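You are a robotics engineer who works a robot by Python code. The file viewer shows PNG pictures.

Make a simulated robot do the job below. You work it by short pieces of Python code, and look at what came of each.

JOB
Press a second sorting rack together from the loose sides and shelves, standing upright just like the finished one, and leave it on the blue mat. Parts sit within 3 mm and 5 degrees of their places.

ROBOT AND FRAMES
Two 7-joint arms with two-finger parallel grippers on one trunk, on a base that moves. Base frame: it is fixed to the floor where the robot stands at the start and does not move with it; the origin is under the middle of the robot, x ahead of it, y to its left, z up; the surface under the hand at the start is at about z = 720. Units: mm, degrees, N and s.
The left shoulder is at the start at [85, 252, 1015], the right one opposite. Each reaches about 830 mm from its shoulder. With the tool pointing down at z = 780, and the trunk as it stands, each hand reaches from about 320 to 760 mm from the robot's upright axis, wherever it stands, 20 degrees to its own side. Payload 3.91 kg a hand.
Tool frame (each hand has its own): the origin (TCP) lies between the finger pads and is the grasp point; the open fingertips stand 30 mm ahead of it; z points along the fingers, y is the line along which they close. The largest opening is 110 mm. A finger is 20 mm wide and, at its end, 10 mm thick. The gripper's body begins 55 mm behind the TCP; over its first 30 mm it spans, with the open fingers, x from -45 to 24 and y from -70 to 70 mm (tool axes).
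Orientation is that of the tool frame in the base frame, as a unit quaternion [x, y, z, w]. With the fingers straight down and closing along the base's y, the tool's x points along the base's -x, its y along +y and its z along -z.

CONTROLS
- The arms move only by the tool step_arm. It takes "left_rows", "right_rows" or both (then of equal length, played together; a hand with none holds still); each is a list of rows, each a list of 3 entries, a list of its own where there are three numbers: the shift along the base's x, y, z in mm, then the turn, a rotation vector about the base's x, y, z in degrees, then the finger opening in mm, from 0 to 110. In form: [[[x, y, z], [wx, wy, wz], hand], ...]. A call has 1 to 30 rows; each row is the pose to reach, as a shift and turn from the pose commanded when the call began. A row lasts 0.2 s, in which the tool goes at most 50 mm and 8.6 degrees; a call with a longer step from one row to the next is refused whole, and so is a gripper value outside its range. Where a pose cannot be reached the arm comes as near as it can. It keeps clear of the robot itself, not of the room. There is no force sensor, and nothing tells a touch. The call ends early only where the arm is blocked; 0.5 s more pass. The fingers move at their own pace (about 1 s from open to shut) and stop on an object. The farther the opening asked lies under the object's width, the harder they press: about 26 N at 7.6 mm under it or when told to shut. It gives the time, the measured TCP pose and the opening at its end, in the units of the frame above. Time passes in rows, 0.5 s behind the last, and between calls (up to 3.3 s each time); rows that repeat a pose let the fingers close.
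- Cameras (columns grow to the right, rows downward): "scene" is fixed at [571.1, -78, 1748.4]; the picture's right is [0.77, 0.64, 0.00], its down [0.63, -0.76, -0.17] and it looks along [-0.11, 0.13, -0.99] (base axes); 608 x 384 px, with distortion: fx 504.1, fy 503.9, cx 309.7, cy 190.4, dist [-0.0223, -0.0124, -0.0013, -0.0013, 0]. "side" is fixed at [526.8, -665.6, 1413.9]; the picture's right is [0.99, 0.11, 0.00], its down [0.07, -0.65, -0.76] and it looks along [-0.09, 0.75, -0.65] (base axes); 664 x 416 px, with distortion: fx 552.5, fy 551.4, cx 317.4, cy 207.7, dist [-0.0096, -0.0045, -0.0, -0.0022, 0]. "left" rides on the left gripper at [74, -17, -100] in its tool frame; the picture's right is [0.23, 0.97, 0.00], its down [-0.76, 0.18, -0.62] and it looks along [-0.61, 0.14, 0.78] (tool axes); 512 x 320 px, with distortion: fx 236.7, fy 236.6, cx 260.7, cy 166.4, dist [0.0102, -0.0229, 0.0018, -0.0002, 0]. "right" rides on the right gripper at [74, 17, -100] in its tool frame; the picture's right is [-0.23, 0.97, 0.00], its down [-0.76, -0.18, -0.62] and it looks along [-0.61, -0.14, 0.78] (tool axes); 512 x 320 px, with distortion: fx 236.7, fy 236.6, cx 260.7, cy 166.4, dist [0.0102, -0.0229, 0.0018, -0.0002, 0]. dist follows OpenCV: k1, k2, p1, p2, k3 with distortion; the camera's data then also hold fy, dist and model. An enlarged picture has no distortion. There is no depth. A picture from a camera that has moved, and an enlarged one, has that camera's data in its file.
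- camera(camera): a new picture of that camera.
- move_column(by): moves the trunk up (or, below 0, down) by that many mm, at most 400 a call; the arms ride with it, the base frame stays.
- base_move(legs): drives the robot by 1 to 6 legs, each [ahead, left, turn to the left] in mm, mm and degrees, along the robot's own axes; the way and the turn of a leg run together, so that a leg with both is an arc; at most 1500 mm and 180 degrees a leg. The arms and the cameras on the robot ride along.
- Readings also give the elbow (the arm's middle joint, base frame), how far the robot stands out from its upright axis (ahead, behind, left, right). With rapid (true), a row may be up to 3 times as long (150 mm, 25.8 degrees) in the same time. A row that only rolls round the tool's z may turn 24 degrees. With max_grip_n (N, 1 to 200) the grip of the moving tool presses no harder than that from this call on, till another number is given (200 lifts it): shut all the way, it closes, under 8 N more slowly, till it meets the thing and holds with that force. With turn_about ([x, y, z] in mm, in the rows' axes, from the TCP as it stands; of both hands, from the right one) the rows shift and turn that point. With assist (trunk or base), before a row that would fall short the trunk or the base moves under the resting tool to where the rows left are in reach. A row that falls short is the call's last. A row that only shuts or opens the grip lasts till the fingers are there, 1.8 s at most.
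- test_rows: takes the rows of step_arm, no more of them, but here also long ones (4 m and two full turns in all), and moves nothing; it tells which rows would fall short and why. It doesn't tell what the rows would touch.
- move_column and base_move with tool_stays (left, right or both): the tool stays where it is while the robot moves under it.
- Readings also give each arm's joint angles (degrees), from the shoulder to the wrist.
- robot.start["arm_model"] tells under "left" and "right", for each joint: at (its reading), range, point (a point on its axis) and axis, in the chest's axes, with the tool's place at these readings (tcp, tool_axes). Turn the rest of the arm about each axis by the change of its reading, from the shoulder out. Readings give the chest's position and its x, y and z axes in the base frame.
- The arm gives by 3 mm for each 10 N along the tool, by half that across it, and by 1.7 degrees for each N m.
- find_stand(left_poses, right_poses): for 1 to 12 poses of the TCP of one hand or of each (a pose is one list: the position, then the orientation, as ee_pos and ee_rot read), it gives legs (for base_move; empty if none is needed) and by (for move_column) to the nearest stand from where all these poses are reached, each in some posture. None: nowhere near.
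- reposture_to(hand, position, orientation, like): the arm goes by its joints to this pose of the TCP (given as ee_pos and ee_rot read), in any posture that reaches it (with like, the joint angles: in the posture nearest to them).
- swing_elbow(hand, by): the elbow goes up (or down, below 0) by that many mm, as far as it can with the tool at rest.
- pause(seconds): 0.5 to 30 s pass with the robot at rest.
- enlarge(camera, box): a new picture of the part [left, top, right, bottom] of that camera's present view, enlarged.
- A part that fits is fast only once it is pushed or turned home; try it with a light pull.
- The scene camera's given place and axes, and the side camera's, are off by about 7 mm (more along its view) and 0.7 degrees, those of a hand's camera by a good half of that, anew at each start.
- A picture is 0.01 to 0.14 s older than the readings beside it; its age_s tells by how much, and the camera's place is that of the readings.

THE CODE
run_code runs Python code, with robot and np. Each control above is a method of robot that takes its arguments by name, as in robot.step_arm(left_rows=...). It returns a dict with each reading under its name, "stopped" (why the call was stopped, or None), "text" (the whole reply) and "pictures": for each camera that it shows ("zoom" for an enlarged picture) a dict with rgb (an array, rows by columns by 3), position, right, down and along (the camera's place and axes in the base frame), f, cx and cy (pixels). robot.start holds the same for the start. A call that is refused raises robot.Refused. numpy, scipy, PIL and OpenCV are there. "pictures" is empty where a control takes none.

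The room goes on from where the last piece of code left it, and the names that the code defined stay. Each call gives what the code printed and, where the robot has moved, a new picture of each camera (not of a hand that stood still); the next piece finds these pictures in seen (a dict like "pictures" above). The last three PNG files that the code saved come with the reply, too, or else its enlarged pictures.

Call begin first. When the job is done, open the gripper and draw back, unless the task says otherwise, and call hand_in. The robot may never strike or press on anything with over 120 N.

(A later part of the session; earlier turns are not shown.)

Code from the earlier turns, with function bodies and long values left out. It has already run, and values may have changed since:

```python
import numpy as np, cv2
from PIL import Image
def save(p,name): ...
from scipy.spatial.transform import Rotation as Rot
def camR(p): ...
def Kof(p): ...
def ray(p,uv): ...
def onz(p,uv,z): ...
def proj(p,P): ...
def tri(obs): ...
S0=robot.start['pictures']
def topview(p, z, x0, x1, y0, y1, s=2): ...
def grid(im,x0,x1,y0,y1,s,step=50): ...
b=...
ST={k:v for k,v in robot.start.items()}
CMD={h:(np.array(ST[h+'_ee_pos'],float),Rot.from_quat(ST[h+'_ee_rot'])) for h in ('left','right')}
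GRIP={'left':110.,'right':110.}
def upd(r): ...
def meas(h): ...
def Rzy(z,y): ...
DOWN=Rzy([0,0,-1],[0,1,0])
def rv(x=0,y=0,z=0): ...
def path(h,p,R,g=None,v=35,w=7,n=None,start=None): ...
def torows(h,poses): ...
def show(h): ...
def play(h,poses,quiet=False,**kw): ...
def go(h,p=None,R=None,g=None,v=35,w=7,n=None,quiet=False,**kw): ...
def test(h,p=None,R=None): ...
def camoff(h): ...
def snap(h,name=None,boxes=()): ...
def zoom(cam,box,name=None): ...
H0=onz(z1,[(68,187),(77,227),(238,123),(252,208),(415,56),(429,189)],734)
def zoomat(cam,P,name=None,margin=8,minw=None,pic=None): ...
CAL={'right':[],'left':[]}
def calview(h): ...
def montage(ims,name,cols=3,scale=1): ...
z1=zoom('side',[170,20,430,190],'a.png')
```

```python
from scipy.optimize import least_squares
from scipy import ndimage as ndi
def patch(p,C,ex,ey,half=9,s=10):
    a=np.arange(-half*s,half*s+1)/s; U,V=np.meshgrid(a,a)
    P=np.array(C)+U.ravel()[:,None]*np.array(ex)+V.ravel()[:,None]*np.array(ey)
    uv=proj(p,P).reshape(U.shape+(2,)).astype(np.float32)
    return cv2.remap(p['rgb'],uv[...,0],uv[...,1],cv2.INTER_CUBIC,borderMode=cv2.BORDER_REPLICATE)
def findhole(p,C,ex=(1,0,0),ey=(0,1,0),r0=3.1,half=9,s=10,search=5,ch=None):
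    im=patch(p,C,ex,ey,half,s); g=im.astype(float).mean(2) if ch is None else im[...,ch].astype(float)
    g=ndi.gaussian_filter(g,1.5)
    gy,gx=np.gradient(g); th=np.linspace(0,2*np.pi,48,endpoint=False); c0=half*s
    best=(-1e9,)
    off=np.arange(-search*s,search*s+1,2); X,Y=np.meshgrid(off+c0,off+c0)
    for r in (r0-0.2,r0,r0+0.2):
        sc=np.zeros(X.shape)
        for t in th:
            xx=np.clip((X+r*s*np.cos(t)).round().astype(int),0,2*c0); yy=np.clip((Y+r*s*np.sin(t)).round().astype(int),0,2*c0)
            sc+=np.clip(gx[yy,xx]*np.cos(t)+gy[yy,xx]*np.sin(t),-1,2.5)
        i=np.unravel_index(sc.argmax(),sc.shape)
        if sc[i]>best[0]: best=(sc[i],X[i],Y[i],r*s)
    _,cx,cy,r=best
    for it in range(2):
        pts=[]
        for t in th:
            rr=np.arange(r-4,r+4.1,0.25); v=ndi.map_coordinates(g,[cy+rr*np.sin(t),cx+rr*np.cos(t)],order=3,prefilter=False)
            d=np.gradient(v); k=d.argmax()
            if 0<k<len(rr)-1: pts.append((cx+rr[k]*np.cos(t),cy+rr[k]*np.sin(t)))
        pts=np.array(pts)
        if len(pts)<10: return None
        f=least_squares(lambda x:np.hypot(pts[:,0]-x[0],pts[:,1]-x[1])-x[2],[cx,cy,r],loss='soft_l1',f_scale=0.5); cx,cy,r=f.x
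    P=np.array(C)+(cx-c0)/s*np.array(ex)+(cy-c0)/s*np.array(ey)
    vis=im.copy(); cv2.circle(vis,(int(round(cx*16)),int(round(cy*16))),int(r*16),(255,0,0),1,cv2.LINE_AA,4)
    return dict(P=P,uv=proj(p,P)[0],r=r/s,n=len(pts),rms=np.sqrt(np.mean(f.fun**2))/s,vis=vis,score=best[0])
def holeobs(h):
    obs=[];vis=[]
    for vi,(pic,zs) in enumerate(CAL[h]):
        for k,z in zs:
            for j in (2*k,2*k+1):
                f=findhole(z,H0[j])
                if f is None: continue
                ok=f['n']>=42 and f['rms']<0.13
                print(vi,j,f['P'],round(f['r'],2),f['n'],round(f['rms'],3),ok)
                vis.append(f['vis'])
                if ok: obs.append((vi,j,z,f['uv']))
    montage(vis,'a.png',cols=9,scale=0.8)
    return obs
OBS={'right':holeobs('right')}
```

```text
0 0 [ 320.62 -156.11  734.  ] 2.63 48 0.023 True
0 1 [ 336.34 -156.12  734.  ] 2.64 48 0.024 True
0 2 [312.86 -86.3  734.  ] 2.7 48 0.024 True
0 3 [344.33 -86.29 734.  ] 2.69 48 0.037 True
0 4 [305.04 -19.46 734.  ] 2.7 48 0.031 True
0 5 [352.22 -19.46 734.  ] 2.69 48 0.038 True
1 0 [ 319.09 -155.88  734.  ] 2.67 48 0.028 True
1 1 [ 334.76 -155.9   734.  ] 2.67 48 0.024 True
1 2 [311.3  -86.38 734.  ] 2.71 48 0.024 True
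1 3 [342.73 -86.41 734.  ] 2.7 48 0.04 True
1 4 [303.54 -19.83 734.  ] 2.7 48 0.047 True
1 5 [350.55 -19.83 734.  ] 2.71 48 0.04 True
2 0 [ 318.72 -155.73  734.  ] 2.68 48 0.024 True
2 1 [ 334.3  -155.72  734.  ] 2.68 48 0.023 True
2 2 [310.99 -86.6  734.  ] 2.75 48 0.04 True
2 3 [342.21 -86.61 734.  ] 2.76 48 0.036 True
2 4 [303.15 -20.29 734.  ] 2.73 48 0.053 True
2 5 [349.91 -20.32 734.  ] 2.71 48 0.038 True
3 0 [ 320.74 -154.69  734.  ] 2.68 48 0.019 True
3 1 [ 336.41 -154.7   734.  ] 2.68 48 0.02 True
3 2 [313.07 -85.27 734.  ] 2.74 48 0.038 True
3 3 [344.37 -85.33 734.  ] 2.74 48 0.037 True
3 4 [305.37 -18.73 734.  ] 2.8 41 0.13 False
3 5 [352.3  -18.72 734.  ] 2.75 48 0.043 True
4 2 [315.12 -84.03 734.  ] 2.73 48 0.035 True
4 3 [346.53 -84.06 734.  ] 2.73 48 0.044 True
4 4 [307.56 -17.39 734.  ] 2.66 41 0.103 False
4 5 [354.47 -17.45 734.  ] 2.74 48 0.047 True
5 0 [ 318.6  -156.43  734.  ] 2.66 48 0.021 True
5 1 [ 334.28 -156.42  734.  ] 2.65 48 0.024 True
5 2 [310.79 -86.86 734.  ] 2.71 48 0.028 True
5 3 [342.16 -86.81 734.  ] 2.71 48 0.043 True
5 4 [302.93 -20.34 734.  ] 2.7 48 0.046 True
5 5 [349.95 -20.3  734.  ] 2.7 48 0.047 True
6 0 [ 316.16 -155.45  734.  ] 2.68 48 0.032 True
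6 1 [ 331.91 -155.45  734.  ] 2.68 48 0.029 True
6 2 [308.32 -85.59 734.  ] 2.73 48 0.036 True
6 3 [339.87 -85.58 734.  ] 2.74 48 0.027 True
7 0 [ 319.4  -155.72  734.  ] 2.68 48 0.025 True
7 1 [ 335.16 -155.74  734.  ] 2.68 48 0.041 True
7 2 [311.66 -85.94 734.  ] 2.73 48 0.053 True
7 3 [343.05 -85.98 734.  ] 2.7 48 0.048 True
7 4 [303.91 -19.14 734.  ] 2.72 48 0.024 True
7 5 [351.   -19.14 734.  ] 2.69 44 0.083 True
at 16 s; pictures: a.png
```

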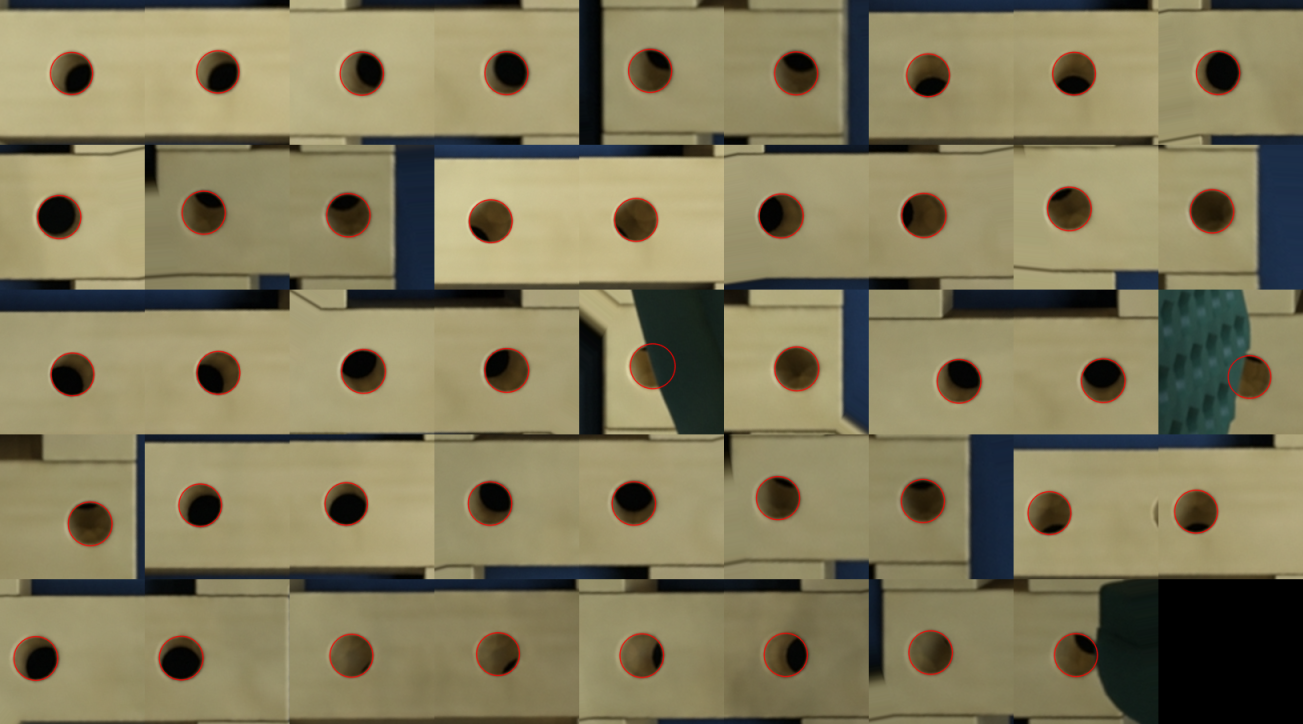

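```python
def projRT(p,Rc,c,P):
    q=(np.array(P)-c)@Rc; return np.array([p['f']*q[...,0]/q[...,2]+p['cx'],p.get('fy',p['f'])*q[...,1]/q[...,2]+p['cy']]).T
NOM={}
for h,s in (('right',1),('left',-1)):
    Rs=[Rot.from_matrix(meas_R.inv().as_matrix()@camR(pic)) for pic,meas_R in [(S0[h],Rot.from_quat(robot.start[h+'_ee_rot']))]]
    NOM[h]=(camoff(h),Rs[0])
NOM['right']=(camoff('right'),Rot.concatenate([Rot.from_matrix(v[0]['tcp'][1].inv().as_matrix()@camR(v[0])) for v in CAL['right']]).mean())
for v in CAL['right']:
    pic=v[0]; pp,R=pic['tcp']; pc,Rc=pic['cmd']
    print(R.inv().apply(pic['position']-pp),np.degrees((Rot.from_matrix(R.inv().as_matrix()@camR(pic))*NOM['right'][1].inv()).as_rotvec()), Rc.inv().apply(pic['position']-pc),np.degrees((Rot.from_matrix(Rc.inv().as_matrix()@camR(pic))*NOM['right'][1].inv()).as_rotvec()))
def srcpose(pic,h,src):
    if src=='cam': return np.array(pic['position'],float),Rot.from_matrix(camR(pic))
    p,R=pic[src]; return p+R.apply(NOM[h][0]),R*NOM[h][1]
def bundle(h,src,sp=0.4,sr=0.1,verbose=True):
    obs=OBS[h]; nv=len(CAL[h])
    def holes(x):
        c=x[6:9]; R=rv(z=x[9]); d1,d2,w0,w1,w2=x[10:15]
        return c+R.apply([[-w0/2,-d1,0],[w0/2,-d1,0],[-w1/2,0,0],[w1/2,0,0],[-w2/2,d2,0],[w2/2,d2,0]])
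    def res(x):
        Hs=holes(x); out=[]; cams=[]
        for vi in range(nv):
            c,R=srcpose(CAL[h][vi][0],h,src); e=x[15+6*vi:21+6*vi]
            cams.append((c+R.apply(x[:3])+e[:3],(rv(*e[3:])*R*rv(*x[3:6])).as_matrix())); out+=list(e[:3]/sp)+list(e[3:]/sr)
        for vi,j,z,uv in obs: out+=list((projRT(z,cams[vi][1],cams[vi][0],Hs[j])-uv)/0.3)
        out+=list(x[:3]/4)+list(x[3:6]/0.5)
        return np.array(out)
    x0=np.r_[np.zeros(6),328,-86,731,0,70,68,16,32,48,np.zeros(6*nv)]
    f=least_squares(res,x0); x=f.x; sd=np.sqrt(np.diag(np.linalg.inv(f.jac.T@f.jac)))
    print(src,'cost',f.cost,'x',x[:15],'\n sd',sd[:15]); 
    if verbose: print(x[15:].reshape(-1,6)); print('px rms',np.sqrt(np.mean(f.fun[6*nv:-6]**2))*0.3)
    return x,holes(x)
for src in ('cam','tcp','cmd'): bundle('right',src)
```

```text
[  72.37   16.9  -100.5 ] [-0.02 -0.07 -0.01] [  70.14   18.   -100.25] [ 0.01 -0.   -0.12]
[  73.72   16.12 -100.61] [-0.1  -0.09 -0.04] [ 71.92  18.4  -97.91] [ 0.06 -0.06  0.33]
[ 73.2   17.2  -99.75] [-0.03  0.06  0.01] [ 72.7  16.9 -98.5] [-0.03  0.17  0.01]
[ 73.08  18.39 -98.92] [0.14 0.04 0.07] [ 72.99  17.16 -99.94] [ 0.09 -0.09  0.04]
[ 73.86  17.52 -99.62] [-0.12 -0.06  0.1 ] [  73.46   16.3  -100.06] [-0.05  0.03  0.04]
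[  73.28   16.06 -100.02] [ 0.02  0.15 -0.  ] [ 73.13  16.94 -99.77] [ 0.02  0.03 -0.  ]
[  73.19   16.35 -101.32] [ 0.09  0.08 -0.26] [ 73.78  16.91 -99.91] [-0.07  0.06  0.2 ]
[  73.79   17.4  -100.24] [ 0.03 -0.1   0.13] [  73.37   18.   -100.04] [0.03 0.04 0.13]
cam cost 19.57757480323315 x [  3.08   0.27  -1.71   0.05   0.2   -0.31 327.04 -82.8  732.42   0.31  70.54  67.62  15.91  31.84  47.73] 
 sd [0.55 0.55 1.04 0.08 0.13 0.18 0.37 0.38 0.89 0.2  0.28 0.28 0.07 0.13 0.2 ]
[[-0.33 -0.17  0.21 -0.03  0.13  0.01]
 [ 0.01  0.05  0.19 -0.01  0.    0.01]
 [-0.39  0.2   0.66  0.   -0.   -0.04]
 [ 0.09 -0.45  0.34 -0.1  -0.05  0.03]
 [-0.04  0.08  0.03  0.06 -0.    0.04]
 [ 0.21  0.27 -0.57  0.09 -0.03 -0.05]
 [ 0.44  0.13 -0.55  0.07 -0.13 -0.01]
 [-0.01 -0.11 -0.32 -0.06  0.02  0.03]]
px rms 0.1315986756854547
tcp cost 25.133416037610733 x [  4.04   1.64  -1.99   0.09   0.01  -0.21 327.47 -82.51 733.64   0.14  70.46  67.46  15.9   31.79  47.63] 
 sd [0.55 0.54 1.04 0.08 0.13 0.18 0.37 0.37 0.89 0.2  0.28 0.28 0.07 0.13 0.19]
[[ 0.14 -0.09  0.24 -0.   -0.02  0.01]
 [ 0.05 -0.4   0.87 -0.   -0.01  0.01]
 [-0.2   0.41  0.26  0.03 -0.02 -0.05]
 [ 0.07  0.07 -0.73 -0.1   0.02 -0.01]
 [-0.2  -0.05 -0.08  0.01  0.05 -0.05]
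 [-0.03  0.04 -0.93  0.04  0.02 -0.03]
 [ 0.33 -0.01  0.26 -0.03 -0.08  0.24]
 [-0.17  0.02  0.12 -0.09  0.05 -0.08]]
px rms 0.14475591799065216
cmd cost 33.9427637628975 x [  3.49   0.31  -1.91  -0.01   0.01   0.05 326.26 -83.04 733.93  -0.02  70.43  67.5   15.89  31.78  47.65] 
 sd [0.55 0.54 1.04 0.08 0.13 0.18 0.37 0.38 0.89 0.2  0.28 0.28 0.07 0.13 0.19]
[[ 0.45  0.07 -0.03  0.09 -0.12  0.17]
 [ 0.15  0.44 -1.46 -0.03 -0.05 -0.22]
 [-0.32 -0.07  0.03 -0.05  0.08  0.  ]
 [ 0.18 -0.27  1.02 -0.09 -0.08  0.08]
 [-0.1  -0.16  0.63  0.06  0.01  0.05]
 [ 0.14  0.06 -0.25  0.09 -0.02  0.03]
 [-0.12 -0.04 -0.16 -0.    0.01 -0.13]
 [-0.38 -0.02  0.22 -0.01  0.15 -0.02]]
px rms 0.14354466747394534
at 16 s; pictures: none, as the robot has not moved
```

```python
NOM['right']=(np.mean([v[0]['tcp'][1].inv().apply(v[0]['position']-v[0]['tcp'][0]) for v in CAL['right']],0),NOM['right'][1])
_src=srcpose
def srcpose(pic,h,src):
    if src!='avg': return _src(pic,h,src)
    a=_src(pic,h,'cam'); b=_src(pic,h,'tcp')
    return (a[0]+b[0])/2,Rot.concatenate([a[1],b[1]]).mean()
x,HA=bundle('right','avg',0.3,0.07)
HE={'right':x[:6].copy()}
print(HA)
def fix(p):
    # picture with calibrated camera pose
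    h=p['cam']; q=dict(p)
    if h in HE and h in CMD:
        c,R=srcpose(p,h,'avg')
        q['T']=(c-(R*NOM[h][1].inv()).apply(NOM[h][0]),R*NOM[h][1].inv())
        c=c+R.apply(HE[h][:3]); M=(R*rv(*HE[h][3:])).as_matrix()
    elif h in HE: c,M=HE[h]
    else: return q
    q['position']=c; q['right'],q['down'],q['along']=M.T
    return q
go('right',[470,-150,880],rv(y=0)*DOWN); robot.pause(seconds=0.5)
V1=fix(snap('right','a.png'))
go('right',[490,-150,900],rv(y=-45)*DOWN); robot.pause(seconds=0.5)
V2=fix(snap('right','b.png'))
```

```text
avg cost 23.34838222567873 x [  3.47   0.6   -1.85   0.08   0.13  -0.27 327.23 -82.61 732.81   0.25  70.51  67.56  15.91  31.82  47.69] 
 sd [0.48 0.44 0.8  0.07 0.12 0.16 0.28 0.28 0.67 0.17 0.22 0.22 0.05 0.1  0.15]
[[-0.1  -0.13  0.21 -0.02  0.04  0.01]
 [ 0.03 -0.14  0.5  -0.01 -0.    0.01]
 [-0.3   0.28  0.45  0.03  0.   -0.04]
 [ 0.09 -0.24 -0.21 -0.09 -0.01  0.01]
 [-0.11  0.06 -0.    0.03  0.02 -0.  ]
 [ 0.06  0.19 -0.72  0.04 -0.01 -0.04]
 [ 0.4   0.07 -0.13  0.02 -0.09  0.1 ]
 [-0.08 -0.09 -0.1  -0.07  0.02 -0.03]]
px rms 0.1415934764926533
[[ 319.58 -153.15  732.81]
 [ 335.49 -153.08  732.81]
 [ 311.32  -82.68  732.81]
 [ 343.14  -82.54  732.81]
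 [ 303.1   -15.15  732.81]
 [ 350.79  -14.95  732.81]]
right pos [ 469.6 -151.   880.1] err [-0.4 -1.   0.1] rot err [-0.11 -0.23 -0.23] grip 110.0 elbow [355.8, -436.1, 1077.6] q [140.5, 38.8, -96.8, 113.6, -78.3, 87.8, -105.9]
right pos [ 489.5 -149.3  901. ] err [-0.5  0.7  1. ] rot err [-0.08 -0.28 -0.41] grip 110.0 elbow [340.9, -452.0, 1081.7] q [145.4, 42.2, -102.8, 137.8, -125.0, 85.1, -80.5]
at 20 s; pictures: scene, right, side, a.png, b.png
```

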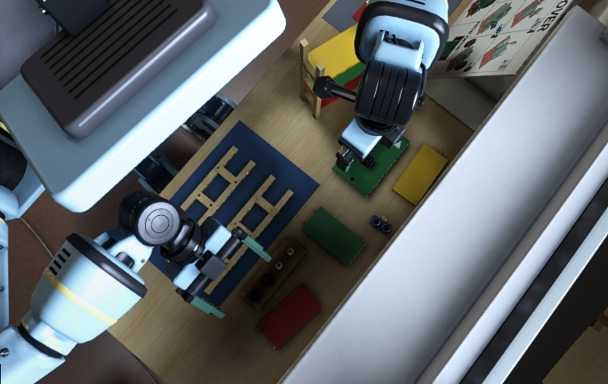

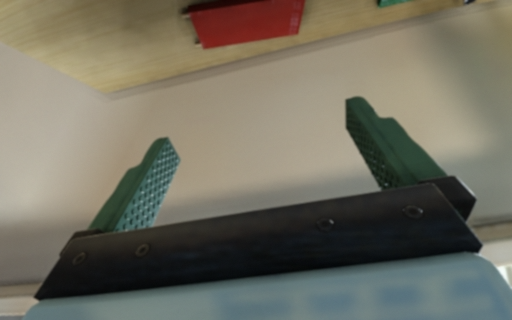

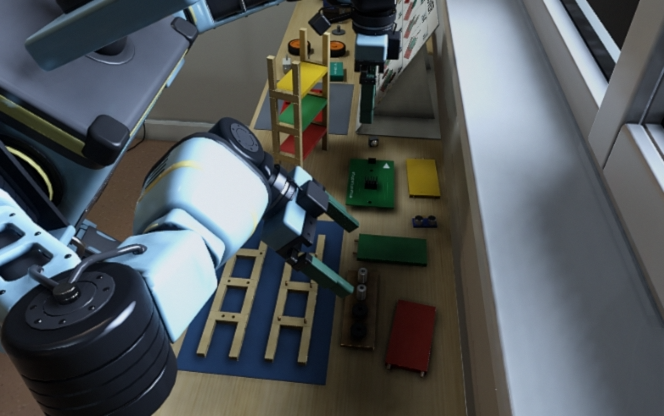

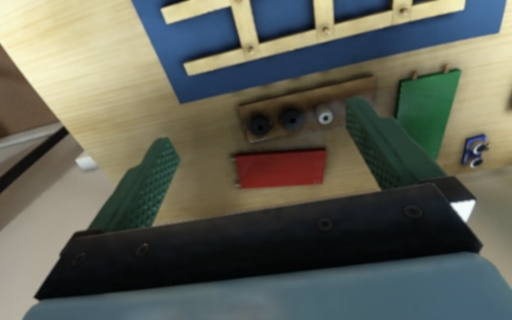

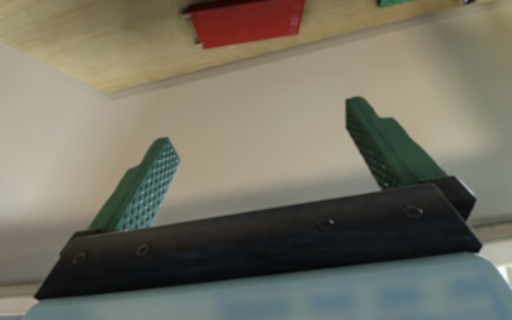

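```python
V0=fix(CAL['right'][0][0])
print('mat',onz(V0,[(167,46),(208,197),(446,158)],722))
print('V1 mat',onz(V1,[(180,103),(499,32)],722))
ZS={}
ZS['scene1']=zoom('scene',[170,125,290,255]); ZS['side1']=zoom('side',[190,225,340,340])
ZS['scene2']=zoom('scene',[235,180,400,360]); ZS['side2']=zoom('side',[325,140,465,390])
ZS['scene3']=zoom('scene',[320,120,460,240]); ZS['side3']=zoom('side',[335,140,460,240])
montage([ZS[k] for k in ('scene1','side1','scene2','side2','scene3','side3')],'a.png',cols=2)
```

```text
mat [[ 269.9  -245.42  722.  ]
 [ 486.59 -244.64  722.  ]
 [ 486.38   91.23  722.  ]]
V1 mat [[ 485.81 -246.81  722.  ]
 [ 485.14   90.85  722.  ]]
at 20 s; pictures: a.png
```

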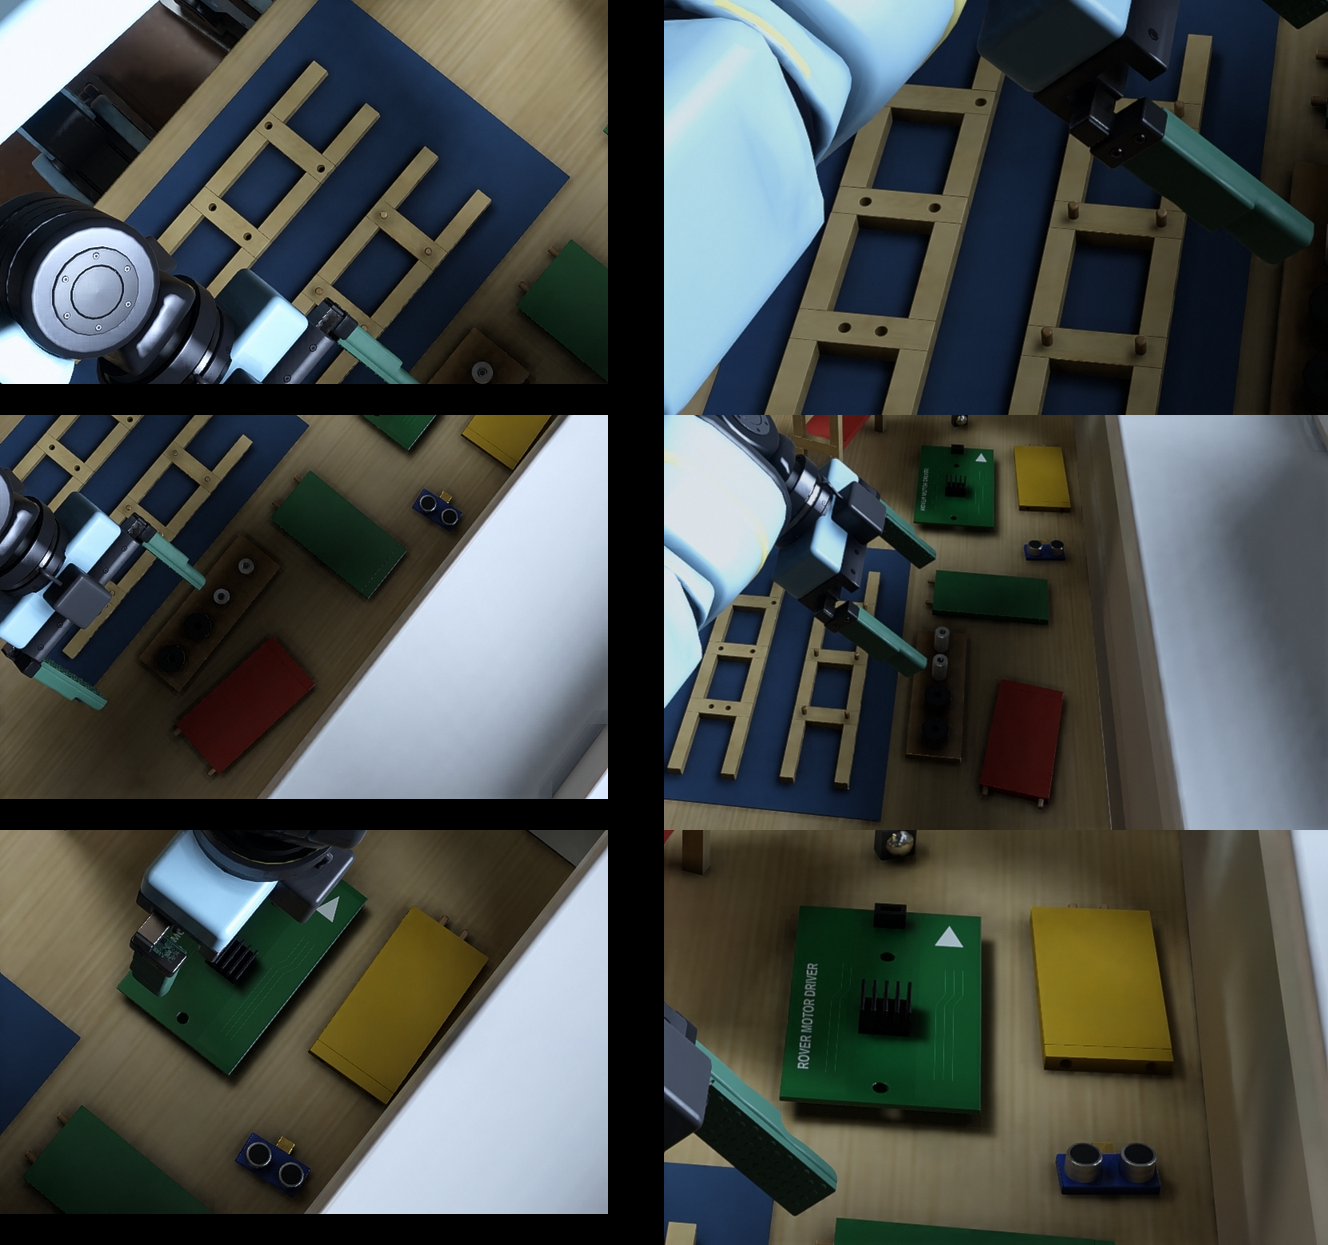

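```python
for k in ('scene','side'): S0[k]['cam']=k
known=[('scene1',(268.5,126),HA[4]),('scene1',(321,169),HA[5]),('scene1',(212.5,207.5),HA[2]),('scene1',(247.5,237),HA[3]),('scene1',(570,177),[486,91,722]),
('side1',(317,102),HA[5]),('side1',(201,202),HA[2]),('side1',(270,208),HA[3]),('side1',(181,328),HA[0]),('side1',(217,331.5),HA[1]),('side2',(216,406),[486,-245.5,722])]
ZS['scene0']=S0['scene']; known+=[('scene0',(212.5,313.5),[486,-245.5,722]),('scene0',(131.5,245),[270,-245.4,722])]
shared={'y00':[('scene3',(309,220)),('side3',(380,228))],'y10':[('scene3',(386,274)),('side3',(509,231))],'y01':[('scene3',(414,77)),('side3',(367,78))],'y11':[('scene3',(488,128)),('side3',(486,81))],
'p00':[('scene3',(118,158)),('side3',(117,268))],'p10':[('scene3',(229,244)),('side3',(316,277))],'p11':[('scene3',(367,69)),('side3',(317,86))],
'r01':[('scene2',(268,223)),('side2',(338,266))],'r11':[('scene2',(315,270)),('side2',(399,276))],'r00':[('scene2',(175,309)),('side2',(317,371))],'r10':[('scene2',(221,355)),('side2',(386,381))],
'g01':[('scene2',(310,56)),('side2',(273,156))],'g11':[('scene2',(406,138)),('side2',(384,165))]}
ZS['sceneb']=dict(b['pictures']['zoom'],cam='scene'); ZS['sideb']=z1
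shared['post0']=[('sceneb',(139,127)),('sideb',(261,91))]; shared['post1']=[('sceneb',(187,196)),('sideb',(322,103))]
names=list(shared)
def fcams(x): return {k:(S0[k]['position']+x[6*i:6*i+3],camR(S0[k])@rv(*x[6*i+3:6*i+6]).as_matrix()) for i,k in enumerate(('scene','side'))}
def res(x):
    C=fcams(x); o=list(x[:12]/np.array([7,7,10,.7,.7,.7]*2))
    for k,uv,P in known: c,M=C[ZS[k]['cam']]; q=dict(ZS[k],position=c,right=M[:,0],down=M[:,1],along=M[:,2]); o+=list((proj(q,P)[0]-uv)/1.5)
    for i,n in enumerate(names):
        for k,uv in shared[n]: c,M=C[ZS[k]['cam']]; o+=list((projRT(ZS[k],M,c,x[12+3*i:15+3*i])-uv)/1.5)
        if n[0] in 'yrg': o.append((x[14+3*i]-732)/1.5)
    return np.array(o)
x0=np.r_[np.zeros(12),np.concatenate([tri([(ZS[k],uv) for k,uv in shared[n]])[0] for n in names])]
f=least_squares(res,x0); print(f.cost,f.x[:12])
for i,n in enumerate(names): print(n,f.x[12+3*i:15+3*i])
HE.update(fcams(f.x))
# sill top edge as the meeting of two planes
def plane(p,a,b): v=ray(p,[a,b]); n=np.cross(v[0],v[1]); return n/np.linalg.norm(n),np.array(p['position'])
def meet(p1,p2,y):
    A=np.array([p1[0],p2[0],[0,1,0]]); return np.linalg.solve(A,[p1[0]@p1[1],p2[0]@p2[1],y])
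s1=plane(fix(ZS['scene2']),(275,383),(570,0)); s2=plane(fix(ZS['side2']),(1119-664,0),(1186-664,414))
print('sill top',meet(s1,s2,-100),meet(s1,s2,200))
s1=plane(fix(ZS['scene2']),(265,383),(562,0)); s2=plane(fix(ZS['side2']),(1104-664,0),(1160-664,414))
print('sill low',meet(s1,s2,-100),meet(s1,s2,200))
print('table back',onz(fix(ZS['side2']),[(1074-664,0),(1117-664,414)],720), onz(V2,[(105,93),(400,22)],720))
```

```text
Traceback (most recent call last):
  File "code15", line 10, in <module>
    ZS['sceneb']=dict(b['pictures']['zoom'],cam='scene'); ZS['sideb']=z1
                      ~^^^^^^^^^^^^
TypeError: tuple indices must be integers or slices, not str
at 20 s; pictures: none, as the robot has not moved
```

```python
ZS['sceneb']=zoom('scene',[280,0,440,130]); ZS['sideb']=zoom('side',[170,20,430,190])
shared['post0']=[('sceneb',(139,127)),('sideb',(261,91))]; shared['post1']=[('sceneb',(187,196)),('sideb',(322,103))]
names=list(shared)
def fcams(x): return {k:(S0[k]['position']+x[6*i:6*i+3],camR(S0[k])@rv(*x[6*i+3:6*i+6]).as_matrix()) for i,k in enumerate(('scene','side'))}
def res(x):
    C=fcams(x); o=list(x[:12]/np.array([7,7,10,.7,.7,.7]*2))
    for k,uv,P in known: c,M=C[ZS[k]['cam']]; q=dict(ZS[k],position=c,right=M[:,0],down=M[:,1],along=M[:,2]); o+=list((proj(q,P)[0]-uv)/1.5)
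    for i,n in enumerate(names):
        for k,uv in shared[n]: c,M=C[ZS[k]['cam']]; o+=list((projRT(ZS[k],M,c,x[12+3*i:15+3*i])-uv)/1.5)
        if n[0] in 'yrg': o.append((x[14+3*i]-732)/1.5)
    return np.array(o)
x0=np.r_[np.zeros(12),np.concatenate([tri([(ZS[k],uv) for k,uv in shared[n]])[0] for n in names])]
f=least_squares(res,x0); print(f.cost,f.x[:12])
for i,n in enumerate(names): print(n,f.x[12+3*i:15+3*i])
HE.update(fcams(f.x))
def plane(p,a,b): v=ray(p,[a,b]); n=np.cross(v[0],v[1]); return n/np.linalg.norm(n),np.array(p['position'])
def meet(p1,p2,y):
    A=np.array([p1[0],p2[0],[0,1,0]]); return np.linalg.solve(A,[p1[0]@p1[1],p2[0]@p2[1],y])
s1=plane(fix(ZS['scene2']),(275,383),(570,0)); s2=plane(fix(ZS['side2']),(1119-664,0),(1186-664,414))
print('sill top',meet(s1,s2,-100),meet(s1,s2,200))
s1=plane(fix(ZS['scene2']),(265,383),(562,0)); s2=plane(fix(ZS['side2']),(1104-664,0),(1160-664,414))
print('sill low',meet(s1,s2,-100),meet(s1,s2,200))
print('table back',onz(fix(ZS['side2']),[(1074-664,0),(1117-664,414)],720), onz(V2,[(105,93),(400,22)],720))
sb=fix(ZS['sideb'])
print('feet',onz(sb,[(279,386),(329,400),(392,318)],720))
print('far posts',onz(sb,[(340,22),(396,33)],985))
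print('poster foot',onz(sb,[(468,278),(640,283)],720))
montage([ZS['sceneb'],ZS['sideb']],'a.png',cols=2)
```

```text
7.783804953260449 [ 0.31  3.72 -2.44 -0.19  1.01  0.05 -5.53  2.78 -4.21 -0.22  0.02 -0.28]
y00 [605.05 177.07 731.27]
y10 [664.66 180.93 731.93]
y01 [599.72 295.75 731.82]
y11 [658.67 299.22 732.42]
p00 [485.22 130.29 733.69]
p10 [575.17 131.23 736.79]
p11 [573.67 278.6  736.88]
r01 [585.3  -90.34 732.15]
r11 [644.31 -95.62 732.13]
r00 [ 568.47 -205.75  730.88]
r10 [ 627.07 -209.68  731.41]
g01 [515.73  55.81 731.59]
g11 [634.67  53.55 732.27]
post0 [340.47 213.9  983.47]
post1 [386.26 199.47 984.08]
sill top [ 650.07 -100.   1007.5 ] [ 645.07  200.   1024.75]
sill low [ 648.72 -100.    970.55] [644.27 200.   990.41]
table back [[ 681.87  394.5   720.  ]
 [ 683.85 -228.01  720.  ]] [[ 684.23 -403.96  720.  ]
 [ 687.56   43.    720.  ]]
feet [[342.14 212.81 720.  ]
 [386.37 199.16 720.  ]
 [425.65 322.87 720.  ]]
far posts [[380.22 336.46 985.  ]
 [425.44 321.39 985.  ]]
poster foot [[489.04 395.9  720.  ]
 [647.91 406.94 720.  ]]
at 20 s; pictures: a.png
```

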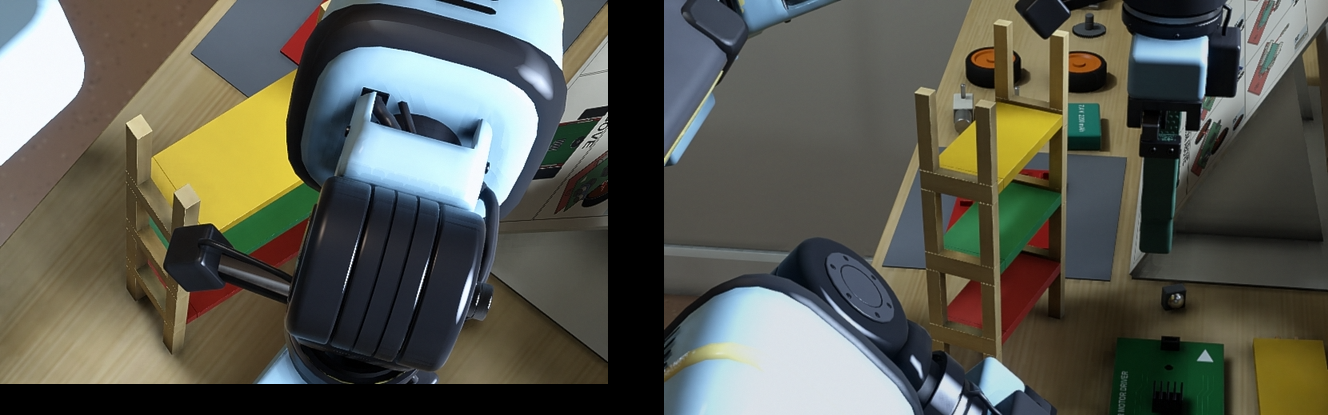

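```python
za=fix(zoom('right',[0,200,130,320])); zb=fix(zoom('right',[400,170,512,260])); zc=fix(zoom('right',[60,50,220,130]))
montage([za,zb,zc],'a.png',cols=3)
zs=zoom('side',[170,110,380,310],'b.png')
zd=zoom('scene',[100,170,290,330],'c.png')
print(onz(fix(dict(S0['right'],cam='x')),[(0,148),(160,97)],0))
```

```text
[[  774.15 -1856.86     0.  ]
 [  718.55  -781.25     0.  ]]
at 20 s; pictures: a.png, b.png, c.png
```

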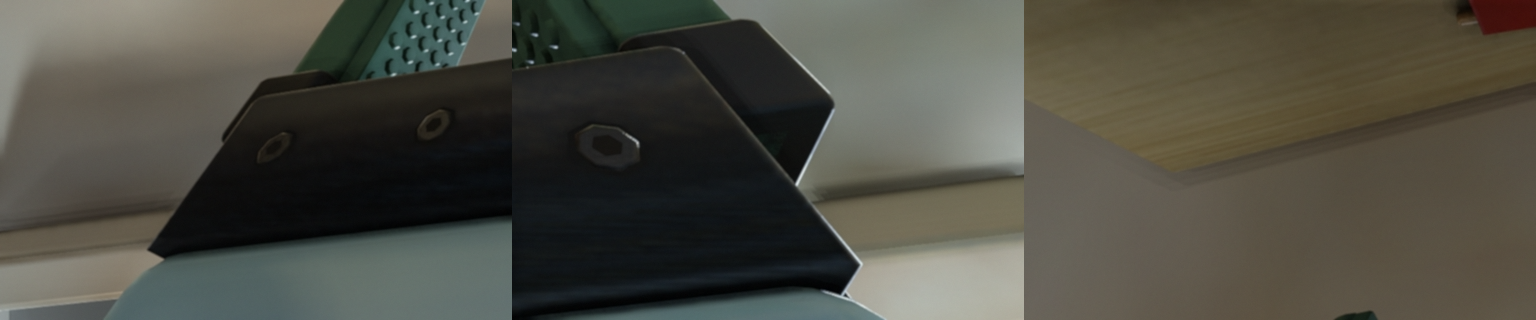

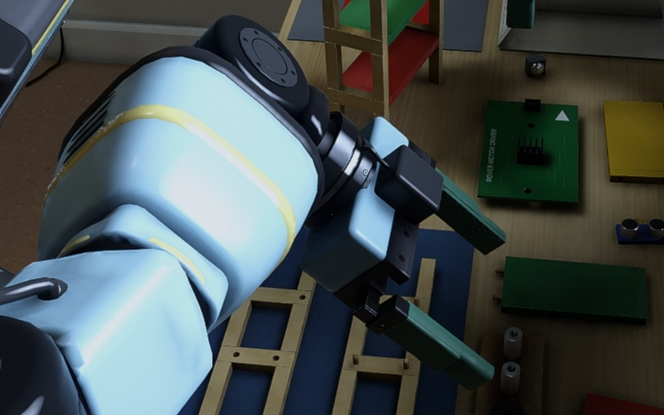

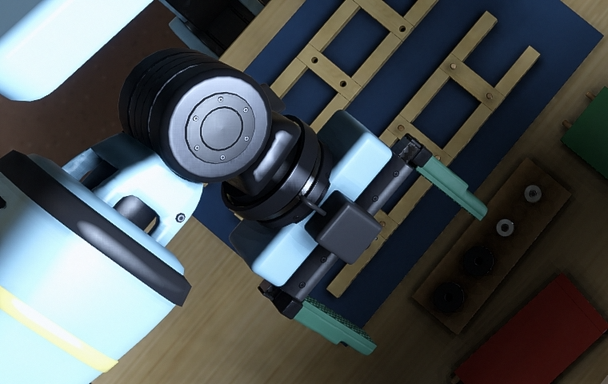

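```python
def onx(p,uv,x):
    v=ray(p,uv); o=np.array(p['position'],float); return o+v*((x-o[0])/v[:,0])[:,None]
print(zb['position'])
low=onx(zb,[(870-512,251),(1023-512,231)],647); print('front low edge',low, onx(za,[(0,261),(145,242)],647))
zz=low[:,2].mean()
print('junction',onz(zb,[(820-512,201),(1023-512,175)],zz),onz(za,[(0,233),(170,209)],zz))
print('table edge',onz(zc,[(1175-1024,172),(511,85)],720),' shadow edge', onz(zc,[(1180-1024,189),(511,100)],720))
```

```text
[ 365.11 -128.17  919.68]
front low edge [[ 647.     50.51 1002.77]
 [ 647.     90.22 1002.1 ]] [[ 647.   -614.13 1006.43]
 [ 647.   -514.92 1005.05]]
junction [[ 712.01   80.   1002.43]
 [ 713.31  146.54 1002.43]] [[ 691.35 -690.4  1002.43]
 [ 699.6  -566.85 1002.43]]
table edge [[ 685.   -403.59  720.  ]
 [ 686.78 -211.84  720.  ]]  shadow edge [[ 701.12 -415.35  720.  ]
 [ 699.08 -216.14  720.  ]]
at 20 s; pictures: none, as the robot has not moved
```

```python
go('left',[500,170,1100]); go('left',[440,300,1200])
go('right',[470,-110,850],rv(y=15)*DOWN); robot.pause(seconds=0.5)
pic=snap('right'); VB1=fix(pic)
PB0=np.array([[x,y,733] for y in (-153,-83,-15) for x in (403,451)],float)
ZB=[[fix(zoomat('right',PB0[2*k:2*k+2],pic=pic,margin=12)) for k in range(3)]]
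montage(ZB[0],'a.png',cols=3)
```

```text
left pos [ 500.2  171.6 1099.3] err [ 0.2  1.6 -0.7] rot err [0. 0. 0.] grip 109.8 elbow [347.4, 401.5, 1151.4] q [154.9, 31.5, -81.2, 85.7, 115.1, -114.5, 61.7]
left pos [ 472.9  231.1 1149.1] err [ 32.9 -68.9 -50.9] rot err [0. 0. 0.] grip 109.8 elbow [292.4, 435.5, 1192.5] q [169.0, 38.1, -93.2, 84.8, 123.9, -115.5, 53.5]
right pos [ 470.6 -108.9  849.5] err [ 0.6  1.1 -0.5] rot err [ 0.1   0.06 -0.13] grip 110.0 elbow [391.1, -390.5, 1047.3] q [134.6, 29.3, -96.2, 100.4, -68.3, 91.8, -109.5]
at 25 s; pictures: scene, right, left, side, a.png
```

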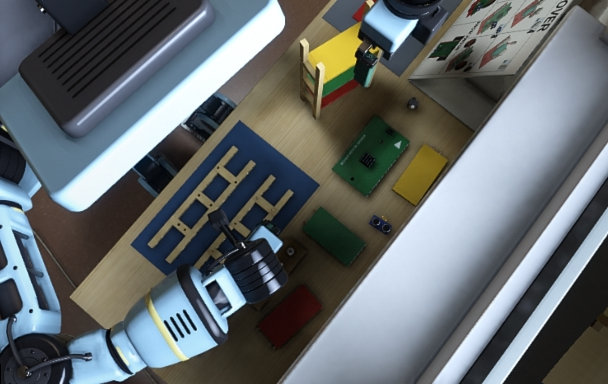

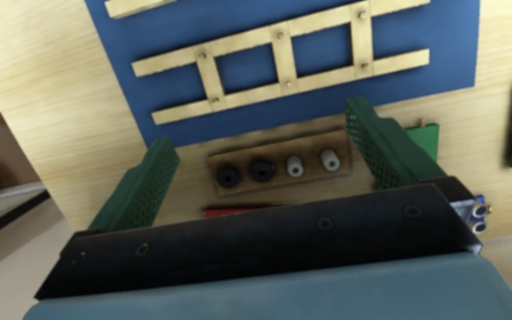

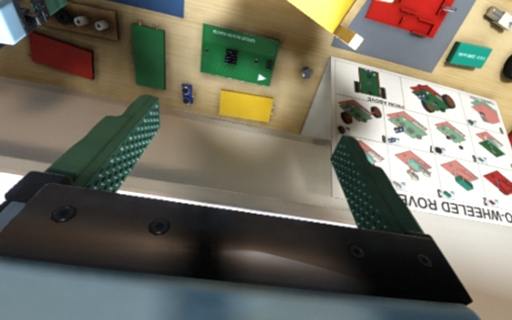

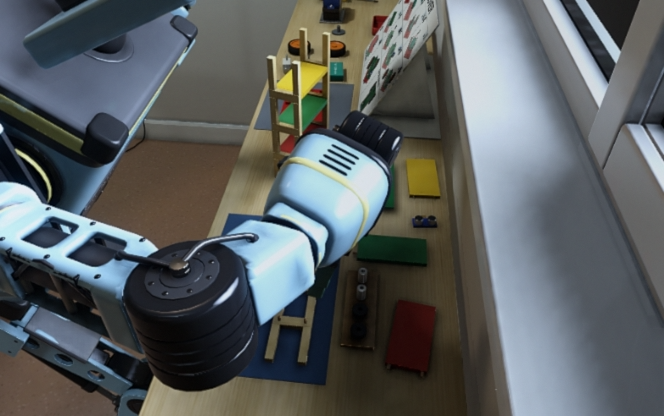

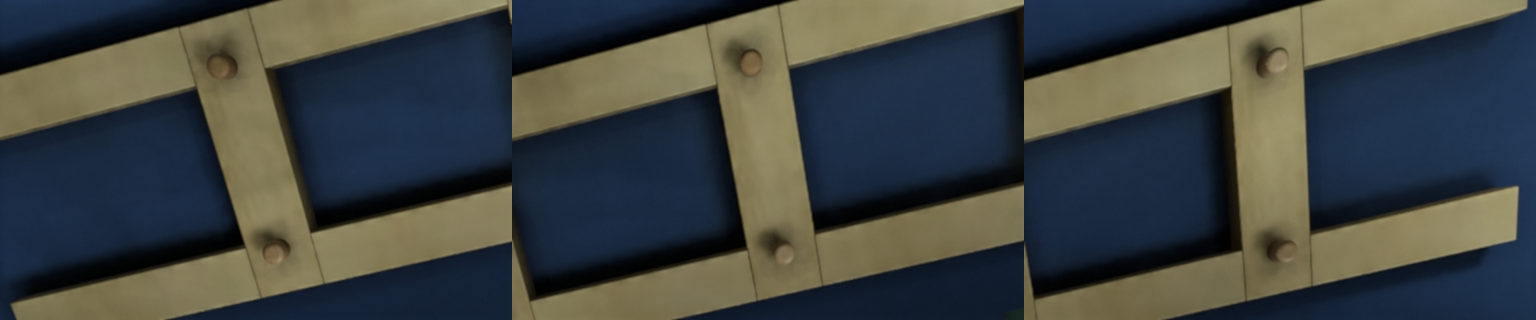

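```python
print([k for k in ST]); 
CMD['left']=meas('left')
def play(h,poses,quiet=False,tol=6,**kw):
    r=None
    while poses:
        ch,poses=poses[:24],poses[24:]
        r=upd(robot.step_arm(**{h+'_rows':torows(h,ch)},**kw))
        CMD[h]=(ch[-1][0].copy(),ch[-1][1]); GRIP[h]=ch[-1][2]
        p,R=meas(h)
        if r['stopped'] or 'short' in r['text'] or np.linalg.norm(p-CMD[h][0])>tol or np.degrees((R*CMD[h][1].inv()).magnitude())>4:
            print('OFF',r['stopped'],r['text']); show(h)
            if r['stopped'] or 'short' in r['text']: CMD[h]=meas(h)
            raise RuntimeError('off')
    if not quiet: show(h)
    return r
zall=fix(zoomat('right',[[395,-220,733],[460,-220,733],[395,45,733],[460,45,733]],pic=pic))
im=topview(zall,732.8,385,470,-230,55,5); Image.fromarray(grid(im,385,470,-230,55,5,10)).save('a.png')
ims=[topview(z,732.8,390,465,y-30,y+30,8) for z,y in zip(ZB[0],(-153,-83,-15))]
montage([grid(i,390,465,y-30,y+30,8,10) for i,y in zip(ims,(-153,-83,-15))],'b.png')
```

```text
['stopped', 'text', 'time_s', 'left_ee_pos', 'left_ee_rot', 'left_gripper_width', 'left_joint angles', 'left_elbow', 'right_ee_pos', 'right_ee_rot', 'right_gripper_width', 'right_joint angles', 'right_elbow', 'trunk travel left (down, up)', 'robot x, y, heading', 'stands out', 'chest position', 'chest axes', 'pictures', 'arm_model', "right joints allow a turn about the tool's z of", 'taken', '3.16 times; it has an f, cx and cy of its own', '4.26 times; it has an f, cx and cy of its own', '4.85 times; it has an f, cx and cy of its own', '5.97 times; it has an f, cx and cy of its own', '5.95 times; it has an f, cx and cy of its own', '5.42 times; it has an f, cx and cy of its own', '5.75 times; it has an f, cx and cy of its own', '3.92 times; it has an f, cx and cy of its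 own', '5.58 times; it has an f, cx and cy of its own', '3.67 times; it has an f, cx and cy of its own', '2.43 times; it has an f, cx and cy of its own', '5.91 times; it has an f, cx and cy of its own', '5.99 times; it has an f, cx and cy of its own', '5.36 times; it has an f, cx and cy of its own', '5.94 times; it has an f, cx and cy of its own', '4.92 times; it has an f, cx and cy of its own', '6.00 times; it has an f, cx and cy of its own', '5.98 times; it has an f, cx and cy of its own', '4.72 times; it has an f, cx and cy of its own', '2.95 times; it has an f, cx and cy of its own', '3.60 times; it has an f, cx and cy of its own', '2.12 times; it has an f, cx and cy of its own', '1.65 times; it has an f, cx and cy of its own', '3.19 times; it has an f, cx and cy of its own', '4.13 times; it has an f, cx and cy of its own', '2.93 times; it has an f, cx and cy of its own', '2.49 times; it has an f, cx and cy of its own', '3.46 times; it has an f, cx and cy of its own', '3.15 times; it has an f, cx and cy of its own', '2.07 times; it has an f, cx and cy of its own', '2.38 times; it has an f, cx and cy of its own', "left joints allow a turn about the tool's z of", 'left hand out of reach, approached as far as the arm can', '3.63 times; it has an f, cx and cy of its own']
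at 25 s; pictures: a.png, b.png
```

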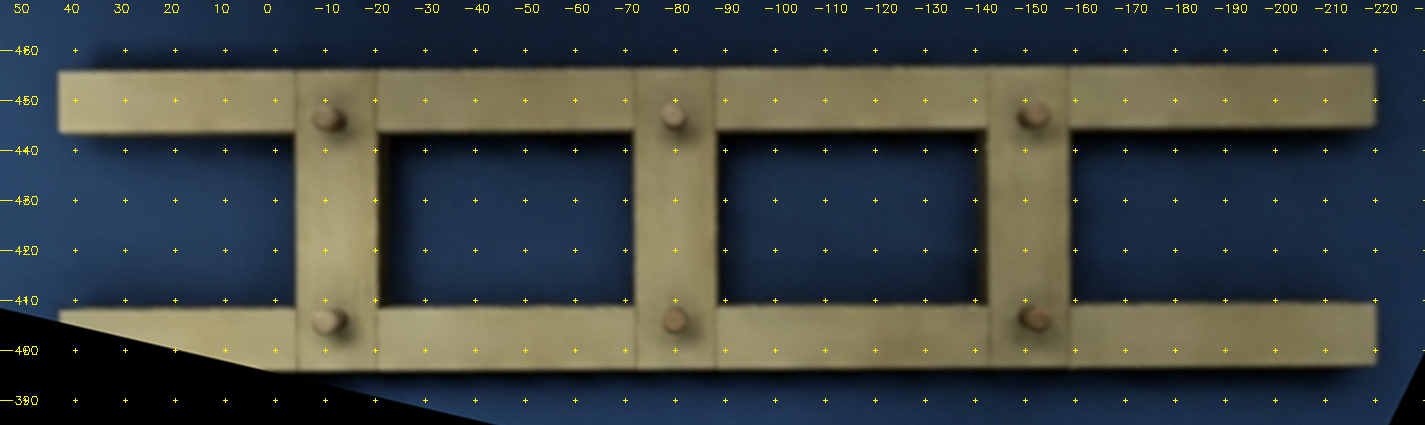

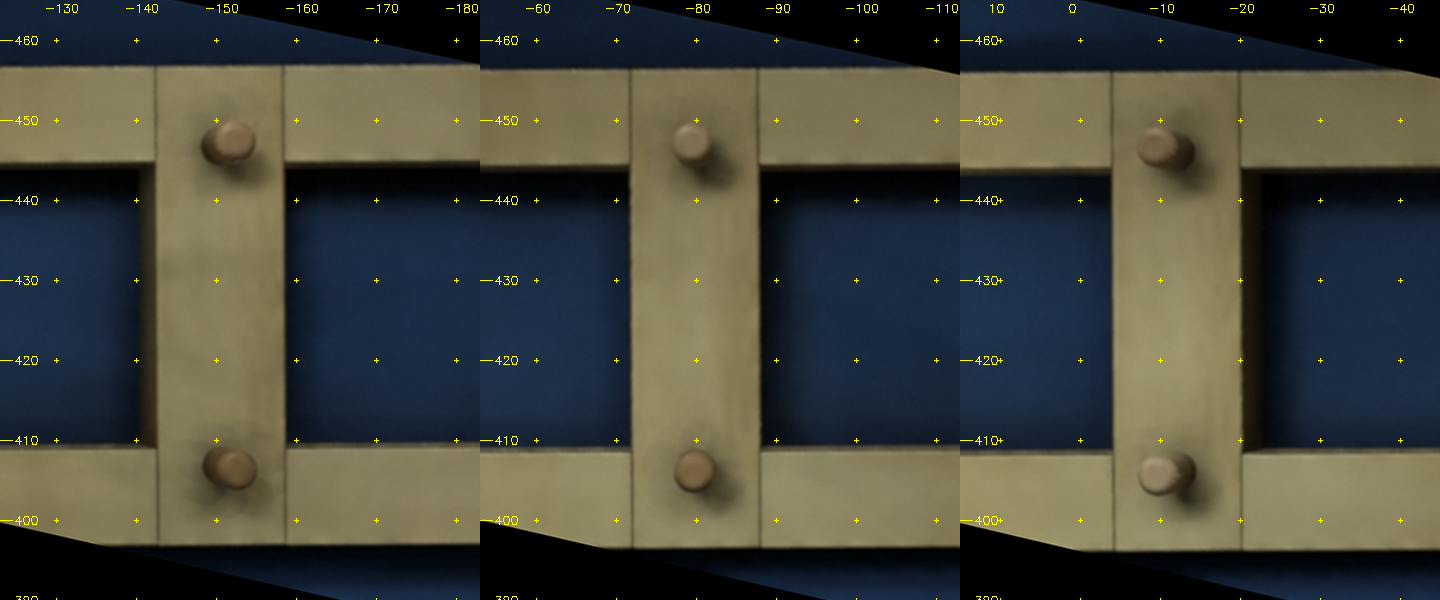

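```python
def upd(r):
    for k,v in r.items():
        if k!='pictures' and 'times' not in k: ST[k]=v
    return r
def play(h,poses,quiet=False,tol=6,**kw):
    r=None
    while poses:
        ch,poses=poses[:24],poses[24:]
        r=upd(robot.step_arm(**{h+'_rows':torows(h,ch)},**kw))
        CMD[h]=(ch[-1][0].copy(),ch[-1][1]); GRIP[h]=ch[-1][2]
        p,R=meas(h); bad=r['stopped'] or 'out of reach' in r['text']
        if bad or np.linalg.norm(p-CMD[h][0])>tol or np.degrees((R*CMD[h][1].inv()).magnitude())>4:
            print('OFF',r['stopped'],r['text']); show(h)
            if bad: CMD[h]=meas(h)
            raise RuntimeError('off')
    if not quiet: show(h)
    return r
def rest(s=0.5): upd(robot.pause(seconds=s))
go('right',[540,-90,850],rv(y=-0)*DOWN); rest()
pic=snap('right')
RC=np.array([[585.3,-90.3,732],[644.3,-95.6,732],[627,-209.7,732],[568.5,-205.8,732]])
GC=np.array([[515.7,55.8,732],[634.7,53.5,732],[633.5,-6,732],[514.5,-4,732]])
zr=fix(zoomat('right',RC,pic=pic,margin=10)); zg=fix(zoomat('right',GC,pic=pic,margin=10))
Image.fromarray(grid(topview(zr,732,555,660,-230,-75,6),555,660,-230,-75,6,10)).save('a.png')
zy=fix(zoomat('side',[[605,177,726],[665,181,726]],pic=fix(S0['side'])))
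save(zy,'b.png')
Image.fromarray(grid(topview(zg,732,495,650,-20,70,5),495,650,-20,70,5,10)).save('c.png')
```

```text
right pos [538.3 -90.  850.6] err [-1.7  0.   0.6] rot err [ 0.    0.23 -0.11] grip 110.0 elbow [398.3, -363.0, 1057.2] q [137.6, 24.4, -98.1, 93.6, -79.4, 86.2, -111.8]
at 27 s; pictures: scene, right, side, a.png, b.png, c.png
```

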